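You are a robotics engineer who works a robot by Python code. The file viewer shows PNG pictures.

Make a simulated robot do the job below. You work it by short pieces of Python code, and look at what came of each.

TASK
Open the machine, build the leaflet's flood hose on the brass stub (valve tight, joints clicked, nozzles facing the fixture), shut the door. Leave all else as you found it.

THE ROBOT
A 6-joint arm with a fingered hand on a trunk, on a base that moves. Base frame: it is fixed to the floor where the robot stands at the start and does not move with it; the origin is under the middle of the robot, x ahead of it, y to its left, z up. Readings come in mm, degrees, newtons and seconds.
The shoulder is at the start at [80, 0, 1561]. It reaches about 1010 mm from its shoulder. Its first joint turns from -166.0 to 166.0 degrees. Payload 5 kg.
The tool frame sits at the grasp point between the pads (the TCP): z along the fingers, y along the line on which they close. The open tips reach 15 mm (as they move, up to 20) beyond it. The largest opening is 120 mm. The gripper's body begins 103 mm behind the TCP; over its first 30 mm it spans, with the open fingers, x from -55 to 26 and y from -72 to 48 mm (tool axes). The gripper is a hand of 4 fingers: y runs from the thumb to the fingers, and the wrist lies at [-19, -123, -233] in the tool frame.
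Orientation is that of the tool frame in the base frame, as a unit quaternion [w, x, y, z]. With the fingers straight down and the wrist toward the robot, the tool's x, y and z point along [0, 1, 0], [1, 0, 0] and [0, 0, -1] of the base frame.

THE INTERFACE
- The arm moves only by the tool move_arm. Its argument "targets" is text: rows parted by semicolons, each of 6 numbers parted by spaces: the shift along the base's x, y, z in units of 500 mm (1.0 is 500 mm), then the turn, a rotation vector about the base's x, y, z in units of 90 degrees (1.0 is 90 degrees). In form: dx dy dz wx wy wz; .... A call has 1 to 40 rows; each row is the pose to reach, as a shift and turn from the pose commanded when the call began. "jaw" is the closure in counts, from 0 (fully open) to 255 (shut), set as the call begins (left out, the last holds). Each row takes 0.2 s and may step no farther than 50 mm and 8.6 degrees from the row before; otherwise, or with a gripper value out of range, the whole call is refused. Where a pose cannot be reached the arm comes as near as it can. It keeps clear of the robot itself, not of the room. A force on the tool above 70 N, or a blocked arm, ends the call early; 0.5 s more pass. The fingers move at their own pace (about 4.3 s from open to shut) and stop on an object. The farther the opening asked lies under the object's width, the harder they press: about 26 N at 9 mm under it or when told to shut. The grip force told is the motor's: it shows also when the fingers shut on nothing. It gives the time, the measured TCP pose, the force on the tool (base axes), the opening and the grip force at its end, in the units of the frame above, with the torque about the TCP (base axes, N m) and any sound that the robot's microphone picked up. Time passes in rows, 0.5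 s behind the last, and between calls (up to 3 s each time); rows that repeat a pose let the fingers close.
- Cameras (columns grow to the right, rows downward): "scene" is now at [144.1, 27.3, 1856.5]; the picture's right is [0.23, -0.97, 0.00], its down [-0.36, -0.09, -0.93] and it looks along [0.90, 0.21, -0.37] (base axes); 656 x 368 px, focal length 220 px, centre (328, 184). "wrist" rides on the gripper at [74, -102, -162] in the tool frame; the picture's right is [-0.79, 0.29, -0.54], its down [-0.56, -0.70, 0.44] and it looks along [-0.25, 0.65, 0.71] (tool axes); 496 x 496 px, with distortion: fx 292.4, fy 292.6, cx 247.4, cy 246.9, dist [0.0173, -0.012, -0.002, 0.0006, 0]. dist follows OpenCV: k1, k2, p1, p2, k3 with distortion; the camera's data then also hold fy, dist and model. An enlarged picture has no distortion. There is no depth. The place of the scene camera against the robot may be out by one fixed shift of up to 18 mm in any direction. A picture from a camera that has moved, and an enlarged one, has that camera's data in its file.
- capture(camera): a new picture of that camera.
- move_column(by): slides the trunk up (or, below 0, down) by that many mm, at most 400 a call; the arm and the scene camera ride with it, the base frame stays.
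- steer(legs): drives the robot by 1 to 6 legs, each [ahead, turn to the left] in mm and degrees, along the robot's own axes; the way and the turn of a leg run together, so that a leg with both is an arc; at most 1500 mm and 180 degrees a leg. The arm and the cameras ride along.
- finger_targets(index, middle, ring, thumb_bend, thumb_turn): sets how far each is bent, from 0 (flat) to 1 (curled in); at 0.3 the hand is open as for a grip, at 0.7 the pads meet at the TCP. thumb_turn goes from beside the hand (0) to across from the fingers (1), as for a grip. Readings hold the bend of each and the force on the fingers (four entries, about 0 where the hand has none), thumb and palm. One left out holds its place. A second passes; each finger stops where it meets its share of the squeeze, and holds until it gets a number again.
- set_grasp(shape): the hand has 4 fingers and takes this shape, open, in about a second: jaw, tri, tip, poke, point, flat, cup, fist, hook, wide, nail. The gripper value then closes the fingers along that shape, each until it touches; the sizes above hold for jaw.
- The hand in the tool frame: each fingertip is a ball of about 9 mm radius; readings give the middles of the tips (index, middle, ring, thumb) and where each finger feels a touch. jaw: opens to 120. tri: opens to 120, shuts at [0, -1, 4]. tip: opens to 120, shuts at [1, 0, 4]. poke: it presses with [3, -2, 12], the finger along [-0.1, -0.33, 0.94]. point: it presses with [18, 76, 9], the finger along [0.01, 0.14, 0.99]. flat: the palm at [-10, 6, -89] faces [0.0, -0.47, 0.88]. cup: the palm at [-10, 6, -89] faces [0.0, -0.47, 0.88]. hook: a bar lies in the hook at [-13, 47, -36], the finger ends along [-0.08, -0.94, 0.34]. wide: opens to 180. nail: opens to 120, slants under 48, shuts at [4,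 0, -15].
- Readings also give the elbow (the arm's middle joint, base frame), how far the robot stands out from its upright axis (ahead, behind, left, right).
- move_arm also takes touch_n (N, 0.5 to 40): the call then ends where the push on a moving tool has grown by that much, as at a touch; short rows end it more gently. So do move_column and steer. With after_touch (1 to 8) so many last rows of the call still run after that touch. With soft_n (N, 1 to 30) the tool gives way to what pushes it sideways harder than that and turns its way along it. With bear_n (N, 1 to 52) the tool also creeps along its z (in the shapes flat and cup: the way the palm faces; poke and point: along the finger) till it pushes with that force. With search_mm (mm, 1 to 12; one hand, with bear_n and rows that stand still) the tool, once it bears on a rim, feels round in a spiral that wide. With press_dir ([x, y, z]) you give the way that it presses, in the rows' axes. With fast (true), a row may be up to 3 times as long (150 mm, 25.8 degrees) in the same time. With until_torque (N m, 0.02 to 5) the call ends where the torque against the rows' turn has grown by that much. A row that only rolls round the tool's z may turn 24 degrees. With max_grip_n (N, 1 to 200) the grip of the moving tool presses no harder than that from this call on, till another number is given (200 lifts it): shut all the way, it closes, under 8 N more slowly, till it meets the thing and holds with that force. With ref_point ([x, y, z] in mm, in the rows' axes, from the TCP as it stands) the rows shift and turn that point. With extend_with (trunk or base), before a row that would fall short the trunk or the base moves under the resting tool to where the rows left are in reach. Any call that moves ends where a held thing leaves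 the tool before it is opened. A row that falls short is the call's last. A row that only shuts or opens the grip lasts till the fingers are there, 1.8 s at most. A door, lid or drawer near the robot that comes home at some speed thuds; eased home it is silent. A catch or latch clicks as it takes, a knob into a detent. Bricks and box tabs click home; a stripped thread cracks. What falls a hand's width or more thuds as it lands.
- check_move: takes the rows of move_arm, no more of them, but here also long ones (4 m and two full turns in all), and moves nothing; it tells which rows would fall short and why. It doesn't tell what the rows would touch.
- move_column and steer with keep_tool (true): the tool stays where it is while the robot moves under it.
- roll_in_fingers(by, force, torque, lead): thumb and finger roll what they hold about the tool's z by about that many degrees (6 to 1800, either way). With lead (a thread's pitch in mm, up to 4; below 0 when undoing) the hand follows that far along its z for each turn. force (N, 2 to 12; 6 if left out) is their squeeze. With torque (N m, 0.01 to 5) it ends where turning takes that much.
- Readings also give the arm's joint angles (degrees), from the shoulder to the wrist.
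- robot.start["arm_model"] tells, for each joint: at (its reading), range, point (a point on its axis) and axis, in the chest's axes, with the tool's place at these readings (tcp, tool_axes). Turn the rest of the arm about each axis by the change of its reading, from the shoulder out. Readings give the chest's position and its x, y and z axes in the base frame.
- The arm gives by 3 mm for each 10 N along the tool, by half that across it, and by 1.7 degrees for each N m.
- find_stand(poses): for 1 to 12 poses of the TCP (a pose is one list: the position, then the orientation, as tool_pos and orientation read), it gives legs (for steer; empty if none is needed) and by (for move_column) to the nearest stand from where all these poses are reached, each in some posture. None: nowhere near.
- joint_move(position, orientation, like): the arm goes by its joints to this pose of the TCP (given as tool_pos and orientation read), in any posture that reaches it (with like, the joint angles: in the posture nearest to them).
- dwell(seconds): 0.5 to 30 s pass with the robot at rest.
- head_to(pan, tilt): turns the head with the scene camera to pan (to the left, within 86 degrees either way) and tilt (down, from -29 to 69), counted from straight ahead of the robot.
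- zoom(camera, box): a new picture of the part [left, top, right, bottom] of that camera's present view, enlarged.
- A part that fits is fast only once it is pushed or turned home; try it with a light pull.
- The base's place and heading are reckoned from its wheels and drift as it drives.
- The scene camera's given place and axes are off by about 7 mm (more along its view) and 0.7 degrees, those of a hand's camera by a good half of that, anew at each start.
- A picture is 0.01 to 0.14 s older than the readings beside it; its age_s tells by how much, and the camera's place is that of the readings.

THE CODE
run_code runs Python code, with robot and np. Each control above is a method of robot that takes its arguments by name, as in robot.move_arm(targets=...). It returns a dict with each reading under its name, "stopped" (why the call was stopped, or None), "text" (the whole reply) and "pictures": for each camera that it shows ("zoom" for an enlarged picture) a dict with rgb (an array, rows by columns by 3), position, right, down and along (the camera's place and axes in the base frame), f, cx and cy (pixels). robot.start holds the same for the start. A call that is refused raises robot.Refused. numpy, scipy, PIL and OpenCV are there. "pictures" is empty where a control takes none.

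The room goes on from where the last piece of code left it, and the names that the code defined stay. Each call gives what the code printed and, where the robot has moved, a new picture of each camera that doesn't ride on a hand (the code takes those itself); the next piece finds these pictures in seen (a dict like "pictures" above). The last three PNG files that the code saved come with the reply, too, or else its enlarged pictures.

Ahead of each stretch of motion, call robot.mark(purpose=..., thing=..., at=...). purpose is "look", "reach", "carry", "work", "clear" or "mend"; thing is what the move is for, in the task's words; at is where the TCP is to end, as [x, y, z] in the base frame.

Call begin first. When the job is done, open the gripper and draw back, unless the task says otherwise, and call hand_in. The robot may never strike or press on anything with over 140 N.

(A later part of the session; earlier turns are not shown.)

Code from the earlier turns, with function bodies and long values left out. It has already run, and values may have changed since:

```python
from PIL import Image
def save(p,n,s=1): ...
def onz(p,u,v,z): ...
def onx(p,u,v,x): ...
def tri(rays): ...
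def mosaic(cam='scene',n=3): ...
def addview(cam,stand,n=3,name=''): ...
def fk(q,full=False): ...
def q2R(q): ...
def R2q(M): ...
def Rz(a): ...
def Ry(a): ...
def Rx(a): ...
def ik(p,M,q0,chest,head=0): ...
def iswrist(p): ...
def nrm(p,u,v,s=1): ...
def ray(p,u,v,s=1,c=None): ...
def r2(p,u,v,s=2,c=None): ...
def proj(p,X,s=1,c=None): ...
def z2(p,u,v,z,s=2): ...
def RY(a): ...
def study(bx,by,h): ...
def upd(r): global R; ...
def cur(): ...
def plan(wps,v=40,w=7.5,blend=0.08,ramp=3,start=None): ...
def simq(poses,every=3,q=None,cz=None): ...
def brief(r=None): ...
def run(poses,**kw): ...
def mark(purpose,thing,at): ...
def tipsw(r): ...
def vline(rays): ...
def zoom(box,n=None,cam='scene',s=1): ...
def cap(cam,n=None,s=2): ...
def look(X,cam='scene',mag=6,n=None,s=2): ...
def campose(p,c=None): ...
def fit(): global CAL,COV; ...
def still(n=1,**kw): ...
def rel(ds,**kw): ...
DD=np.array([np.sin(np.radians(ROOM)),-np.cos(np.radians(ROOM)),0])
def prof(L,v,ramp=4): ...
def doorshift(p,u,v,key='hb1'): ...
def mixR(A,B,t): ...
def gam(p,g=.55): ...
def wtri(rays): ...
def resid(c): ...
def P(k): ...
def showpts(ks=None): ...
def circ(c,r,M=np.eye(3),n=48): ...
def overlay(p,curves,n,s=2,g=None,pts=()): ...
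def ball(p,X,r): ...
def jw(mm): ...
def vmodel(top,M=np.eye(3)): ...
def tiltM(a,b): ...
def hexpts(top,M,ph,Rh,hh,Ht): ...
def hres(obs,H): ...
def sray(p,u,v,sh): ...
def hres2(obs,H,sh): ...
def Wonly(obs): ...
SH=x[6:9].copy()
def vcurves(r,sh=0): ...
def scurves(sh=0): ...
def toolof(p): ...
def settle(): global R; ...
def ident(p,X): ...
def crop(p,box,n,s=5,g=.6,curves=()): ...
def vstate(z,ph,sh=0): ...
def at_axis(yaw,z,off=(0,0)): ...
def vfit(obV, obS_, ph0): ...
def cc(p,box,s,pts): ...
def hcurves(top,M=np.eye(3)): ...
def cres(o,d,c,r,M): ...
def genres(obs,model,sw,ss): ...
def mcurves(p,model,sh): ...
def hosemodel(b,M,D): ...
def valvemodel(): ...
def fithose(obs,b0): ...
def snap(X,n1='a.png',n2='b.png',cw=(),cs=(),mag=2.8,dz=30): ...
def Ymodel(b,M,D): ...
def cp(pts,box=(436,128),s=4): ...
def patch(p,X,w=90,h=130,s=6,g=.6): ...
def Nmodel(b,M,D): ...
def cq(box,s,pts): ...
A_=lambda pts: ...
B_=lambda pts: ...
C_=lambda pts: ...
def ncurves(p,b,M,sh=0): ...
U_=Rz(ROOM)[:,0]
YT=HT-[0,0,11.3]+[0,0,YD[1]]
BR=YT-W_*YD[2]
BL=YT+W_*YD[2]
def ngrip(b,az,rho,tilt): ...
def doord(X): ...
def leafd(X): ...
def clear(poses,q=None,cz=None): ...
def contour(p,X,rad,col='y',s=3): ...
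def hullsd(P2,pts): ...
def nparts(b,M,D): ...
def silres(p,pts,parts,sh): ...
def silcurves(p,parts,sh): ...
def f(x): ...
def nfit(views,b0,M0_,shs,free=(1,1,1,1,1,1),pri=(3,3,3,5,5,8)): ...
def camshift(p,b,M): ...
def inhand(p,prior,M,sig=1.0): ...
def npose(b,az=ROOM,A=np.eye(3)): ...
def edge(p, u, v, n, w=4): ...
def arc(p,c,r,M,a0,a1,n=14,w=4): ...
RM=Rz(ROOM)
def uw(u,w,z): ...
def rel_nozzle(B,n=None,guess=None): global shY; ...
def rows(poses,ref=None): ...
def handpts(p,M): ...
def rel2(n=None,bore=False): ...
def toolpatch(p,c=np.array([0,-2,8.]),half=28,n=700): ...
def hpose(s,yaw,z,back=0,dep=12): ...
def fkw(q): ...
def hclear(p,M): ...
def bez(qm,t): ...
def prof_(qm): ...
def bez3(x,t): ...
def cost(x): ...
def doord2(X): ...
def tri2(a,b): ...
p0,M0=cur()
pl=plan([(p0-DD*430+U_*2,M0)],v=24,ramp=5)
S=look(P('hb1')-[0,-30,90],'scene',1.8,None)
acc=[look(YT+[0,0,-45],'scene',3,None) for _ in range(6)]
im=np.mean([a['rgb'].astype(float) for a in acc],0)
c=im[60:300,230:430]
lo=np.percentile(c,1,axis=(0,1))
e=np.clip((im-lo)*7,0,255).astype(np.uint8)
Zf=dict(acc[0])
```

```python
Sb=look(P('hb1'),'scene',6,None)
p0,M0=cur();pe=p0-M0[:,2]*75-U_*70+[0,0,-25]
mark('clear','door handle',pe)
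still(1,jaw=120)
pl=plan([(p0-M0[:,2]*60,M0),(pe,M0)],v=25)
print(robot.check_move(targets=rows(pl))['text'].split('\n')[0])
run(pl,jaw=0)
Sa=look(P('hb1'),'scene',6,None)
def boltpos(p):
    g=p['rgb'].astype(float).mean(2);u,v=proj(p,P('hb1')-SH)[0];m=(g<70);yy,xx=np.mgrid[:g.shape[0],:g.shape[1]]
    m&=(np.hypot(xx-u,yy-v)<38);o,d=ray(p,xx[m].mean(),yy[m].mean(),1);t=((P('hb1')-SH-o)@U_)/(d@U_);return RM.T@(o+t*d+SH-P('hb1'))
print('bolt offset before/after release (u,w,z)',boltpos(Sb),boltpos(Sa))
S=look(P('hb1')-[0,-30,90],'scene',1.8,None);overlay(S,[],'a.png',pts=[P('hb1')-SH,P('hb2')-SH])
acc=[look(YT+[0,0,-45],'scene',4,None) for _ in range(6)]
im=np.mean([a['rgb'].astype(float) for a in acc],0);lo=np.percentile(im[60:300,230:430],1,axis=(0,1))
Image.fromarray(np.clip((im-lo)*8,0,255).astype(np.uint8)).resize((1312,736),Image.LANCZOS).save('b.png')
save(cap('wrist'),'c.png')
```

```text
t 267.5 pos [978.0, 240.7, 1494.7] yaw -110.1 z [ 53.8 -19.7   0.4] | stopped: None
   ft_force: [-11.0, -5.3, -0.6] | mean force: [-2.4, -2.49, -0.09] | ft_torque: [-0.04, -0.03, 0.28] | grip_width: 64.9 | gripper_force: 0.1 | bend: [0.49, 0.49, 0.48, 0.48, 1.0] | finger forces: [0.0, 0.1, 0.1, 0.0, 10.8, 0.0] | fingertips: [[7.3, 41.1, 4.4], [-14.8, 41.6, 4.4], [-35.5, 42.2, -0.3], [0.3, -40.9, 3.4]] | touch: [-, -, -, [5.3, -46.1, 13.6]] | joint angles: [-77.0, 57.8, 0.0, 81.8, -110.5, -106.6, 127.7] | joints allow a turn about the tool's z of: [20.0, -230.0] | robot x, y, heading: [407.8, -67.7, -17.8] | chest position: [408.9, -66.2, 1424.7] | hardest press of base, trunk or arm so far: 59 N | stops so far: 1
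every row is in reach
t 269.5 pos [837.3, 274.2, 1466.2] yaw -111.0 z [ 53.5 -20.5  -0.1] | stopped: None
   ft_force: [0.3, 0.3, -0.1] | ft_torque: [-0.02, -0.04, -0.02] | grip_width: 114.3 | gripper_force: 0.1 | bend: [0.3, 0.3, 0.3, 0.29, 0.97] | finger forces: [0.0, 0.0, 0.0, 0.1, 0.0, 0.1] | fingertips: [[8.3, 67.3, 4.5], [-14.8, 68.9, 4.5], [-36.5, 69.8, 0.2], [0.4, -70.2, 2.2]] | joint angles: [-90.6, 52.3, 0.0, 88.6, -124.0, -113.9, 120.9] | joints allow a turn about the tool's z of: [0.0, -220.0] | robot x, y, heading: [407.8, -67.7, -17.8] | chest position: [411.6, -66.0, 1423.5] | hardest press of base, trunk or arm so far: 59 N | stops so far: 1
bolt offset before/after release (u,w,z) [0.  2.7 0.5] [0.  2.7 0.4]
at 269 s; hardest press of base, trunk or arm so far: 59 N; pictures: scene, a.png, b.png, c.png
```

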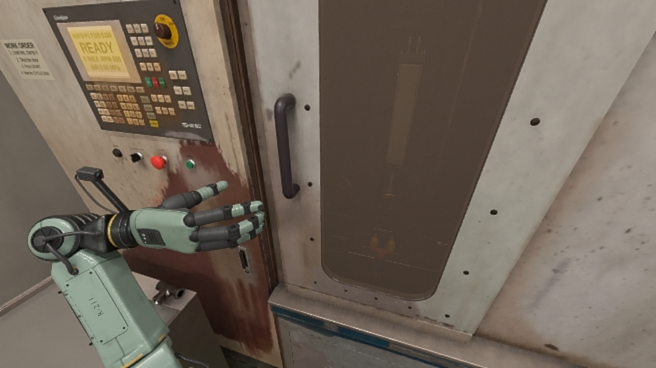

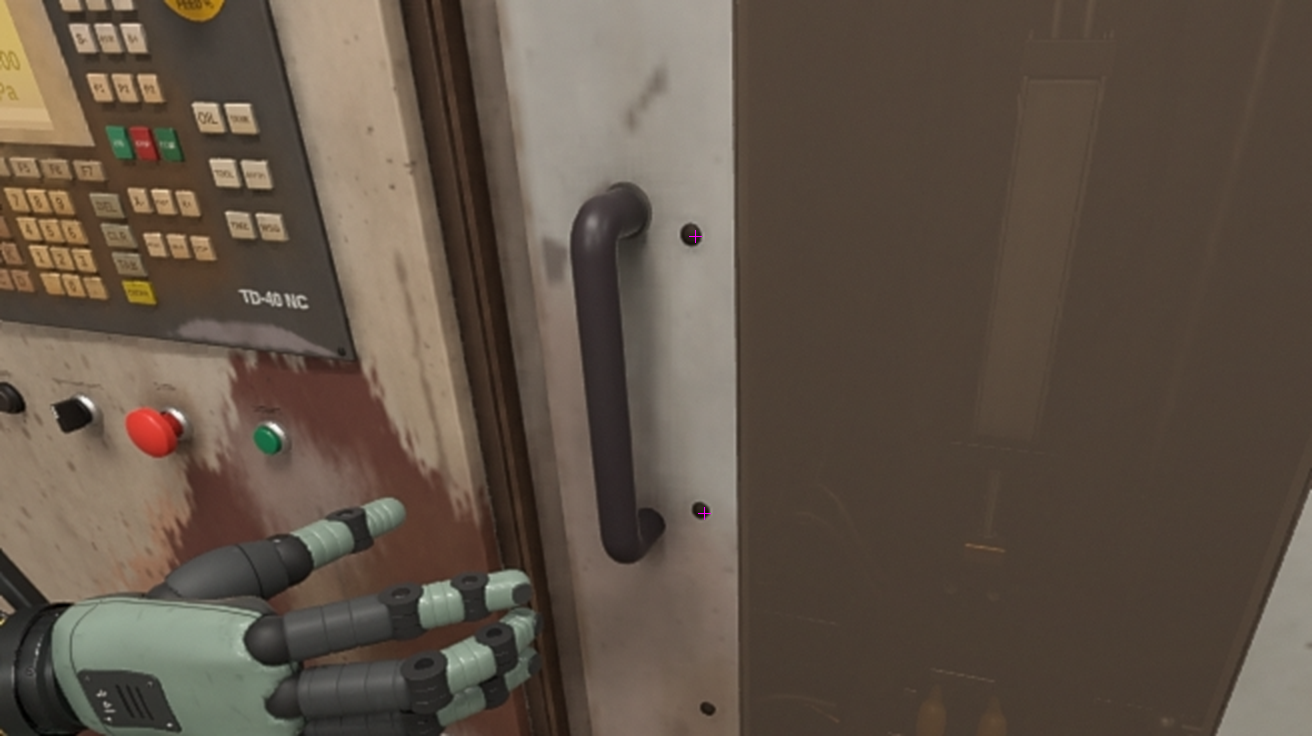

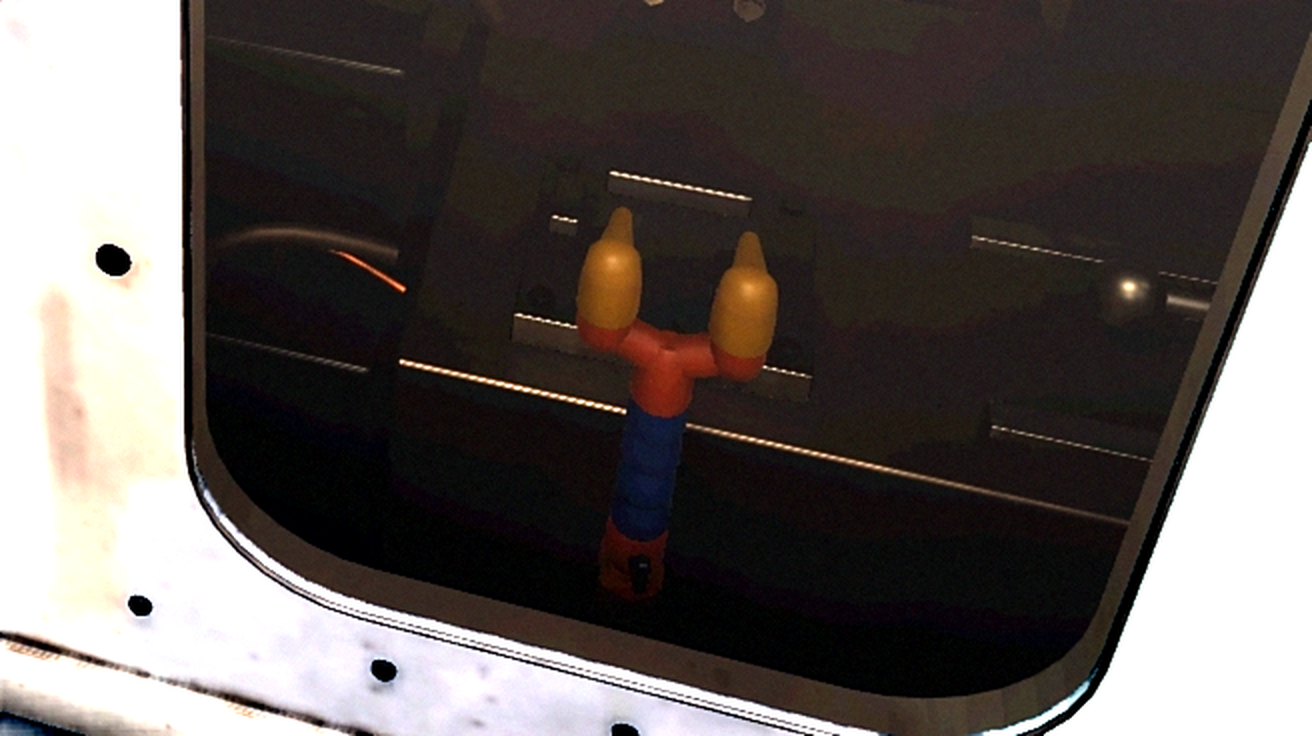

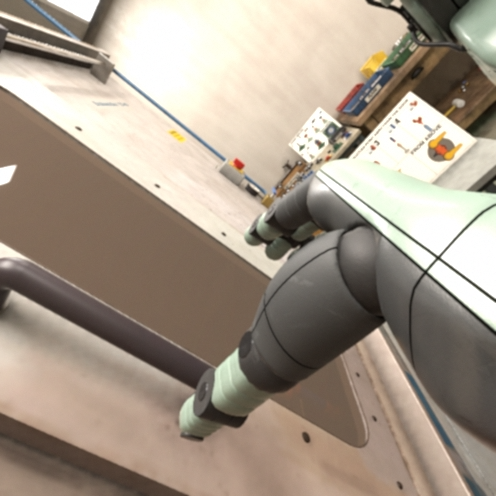

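Request:
hand_in()

```text
Handed in.
```

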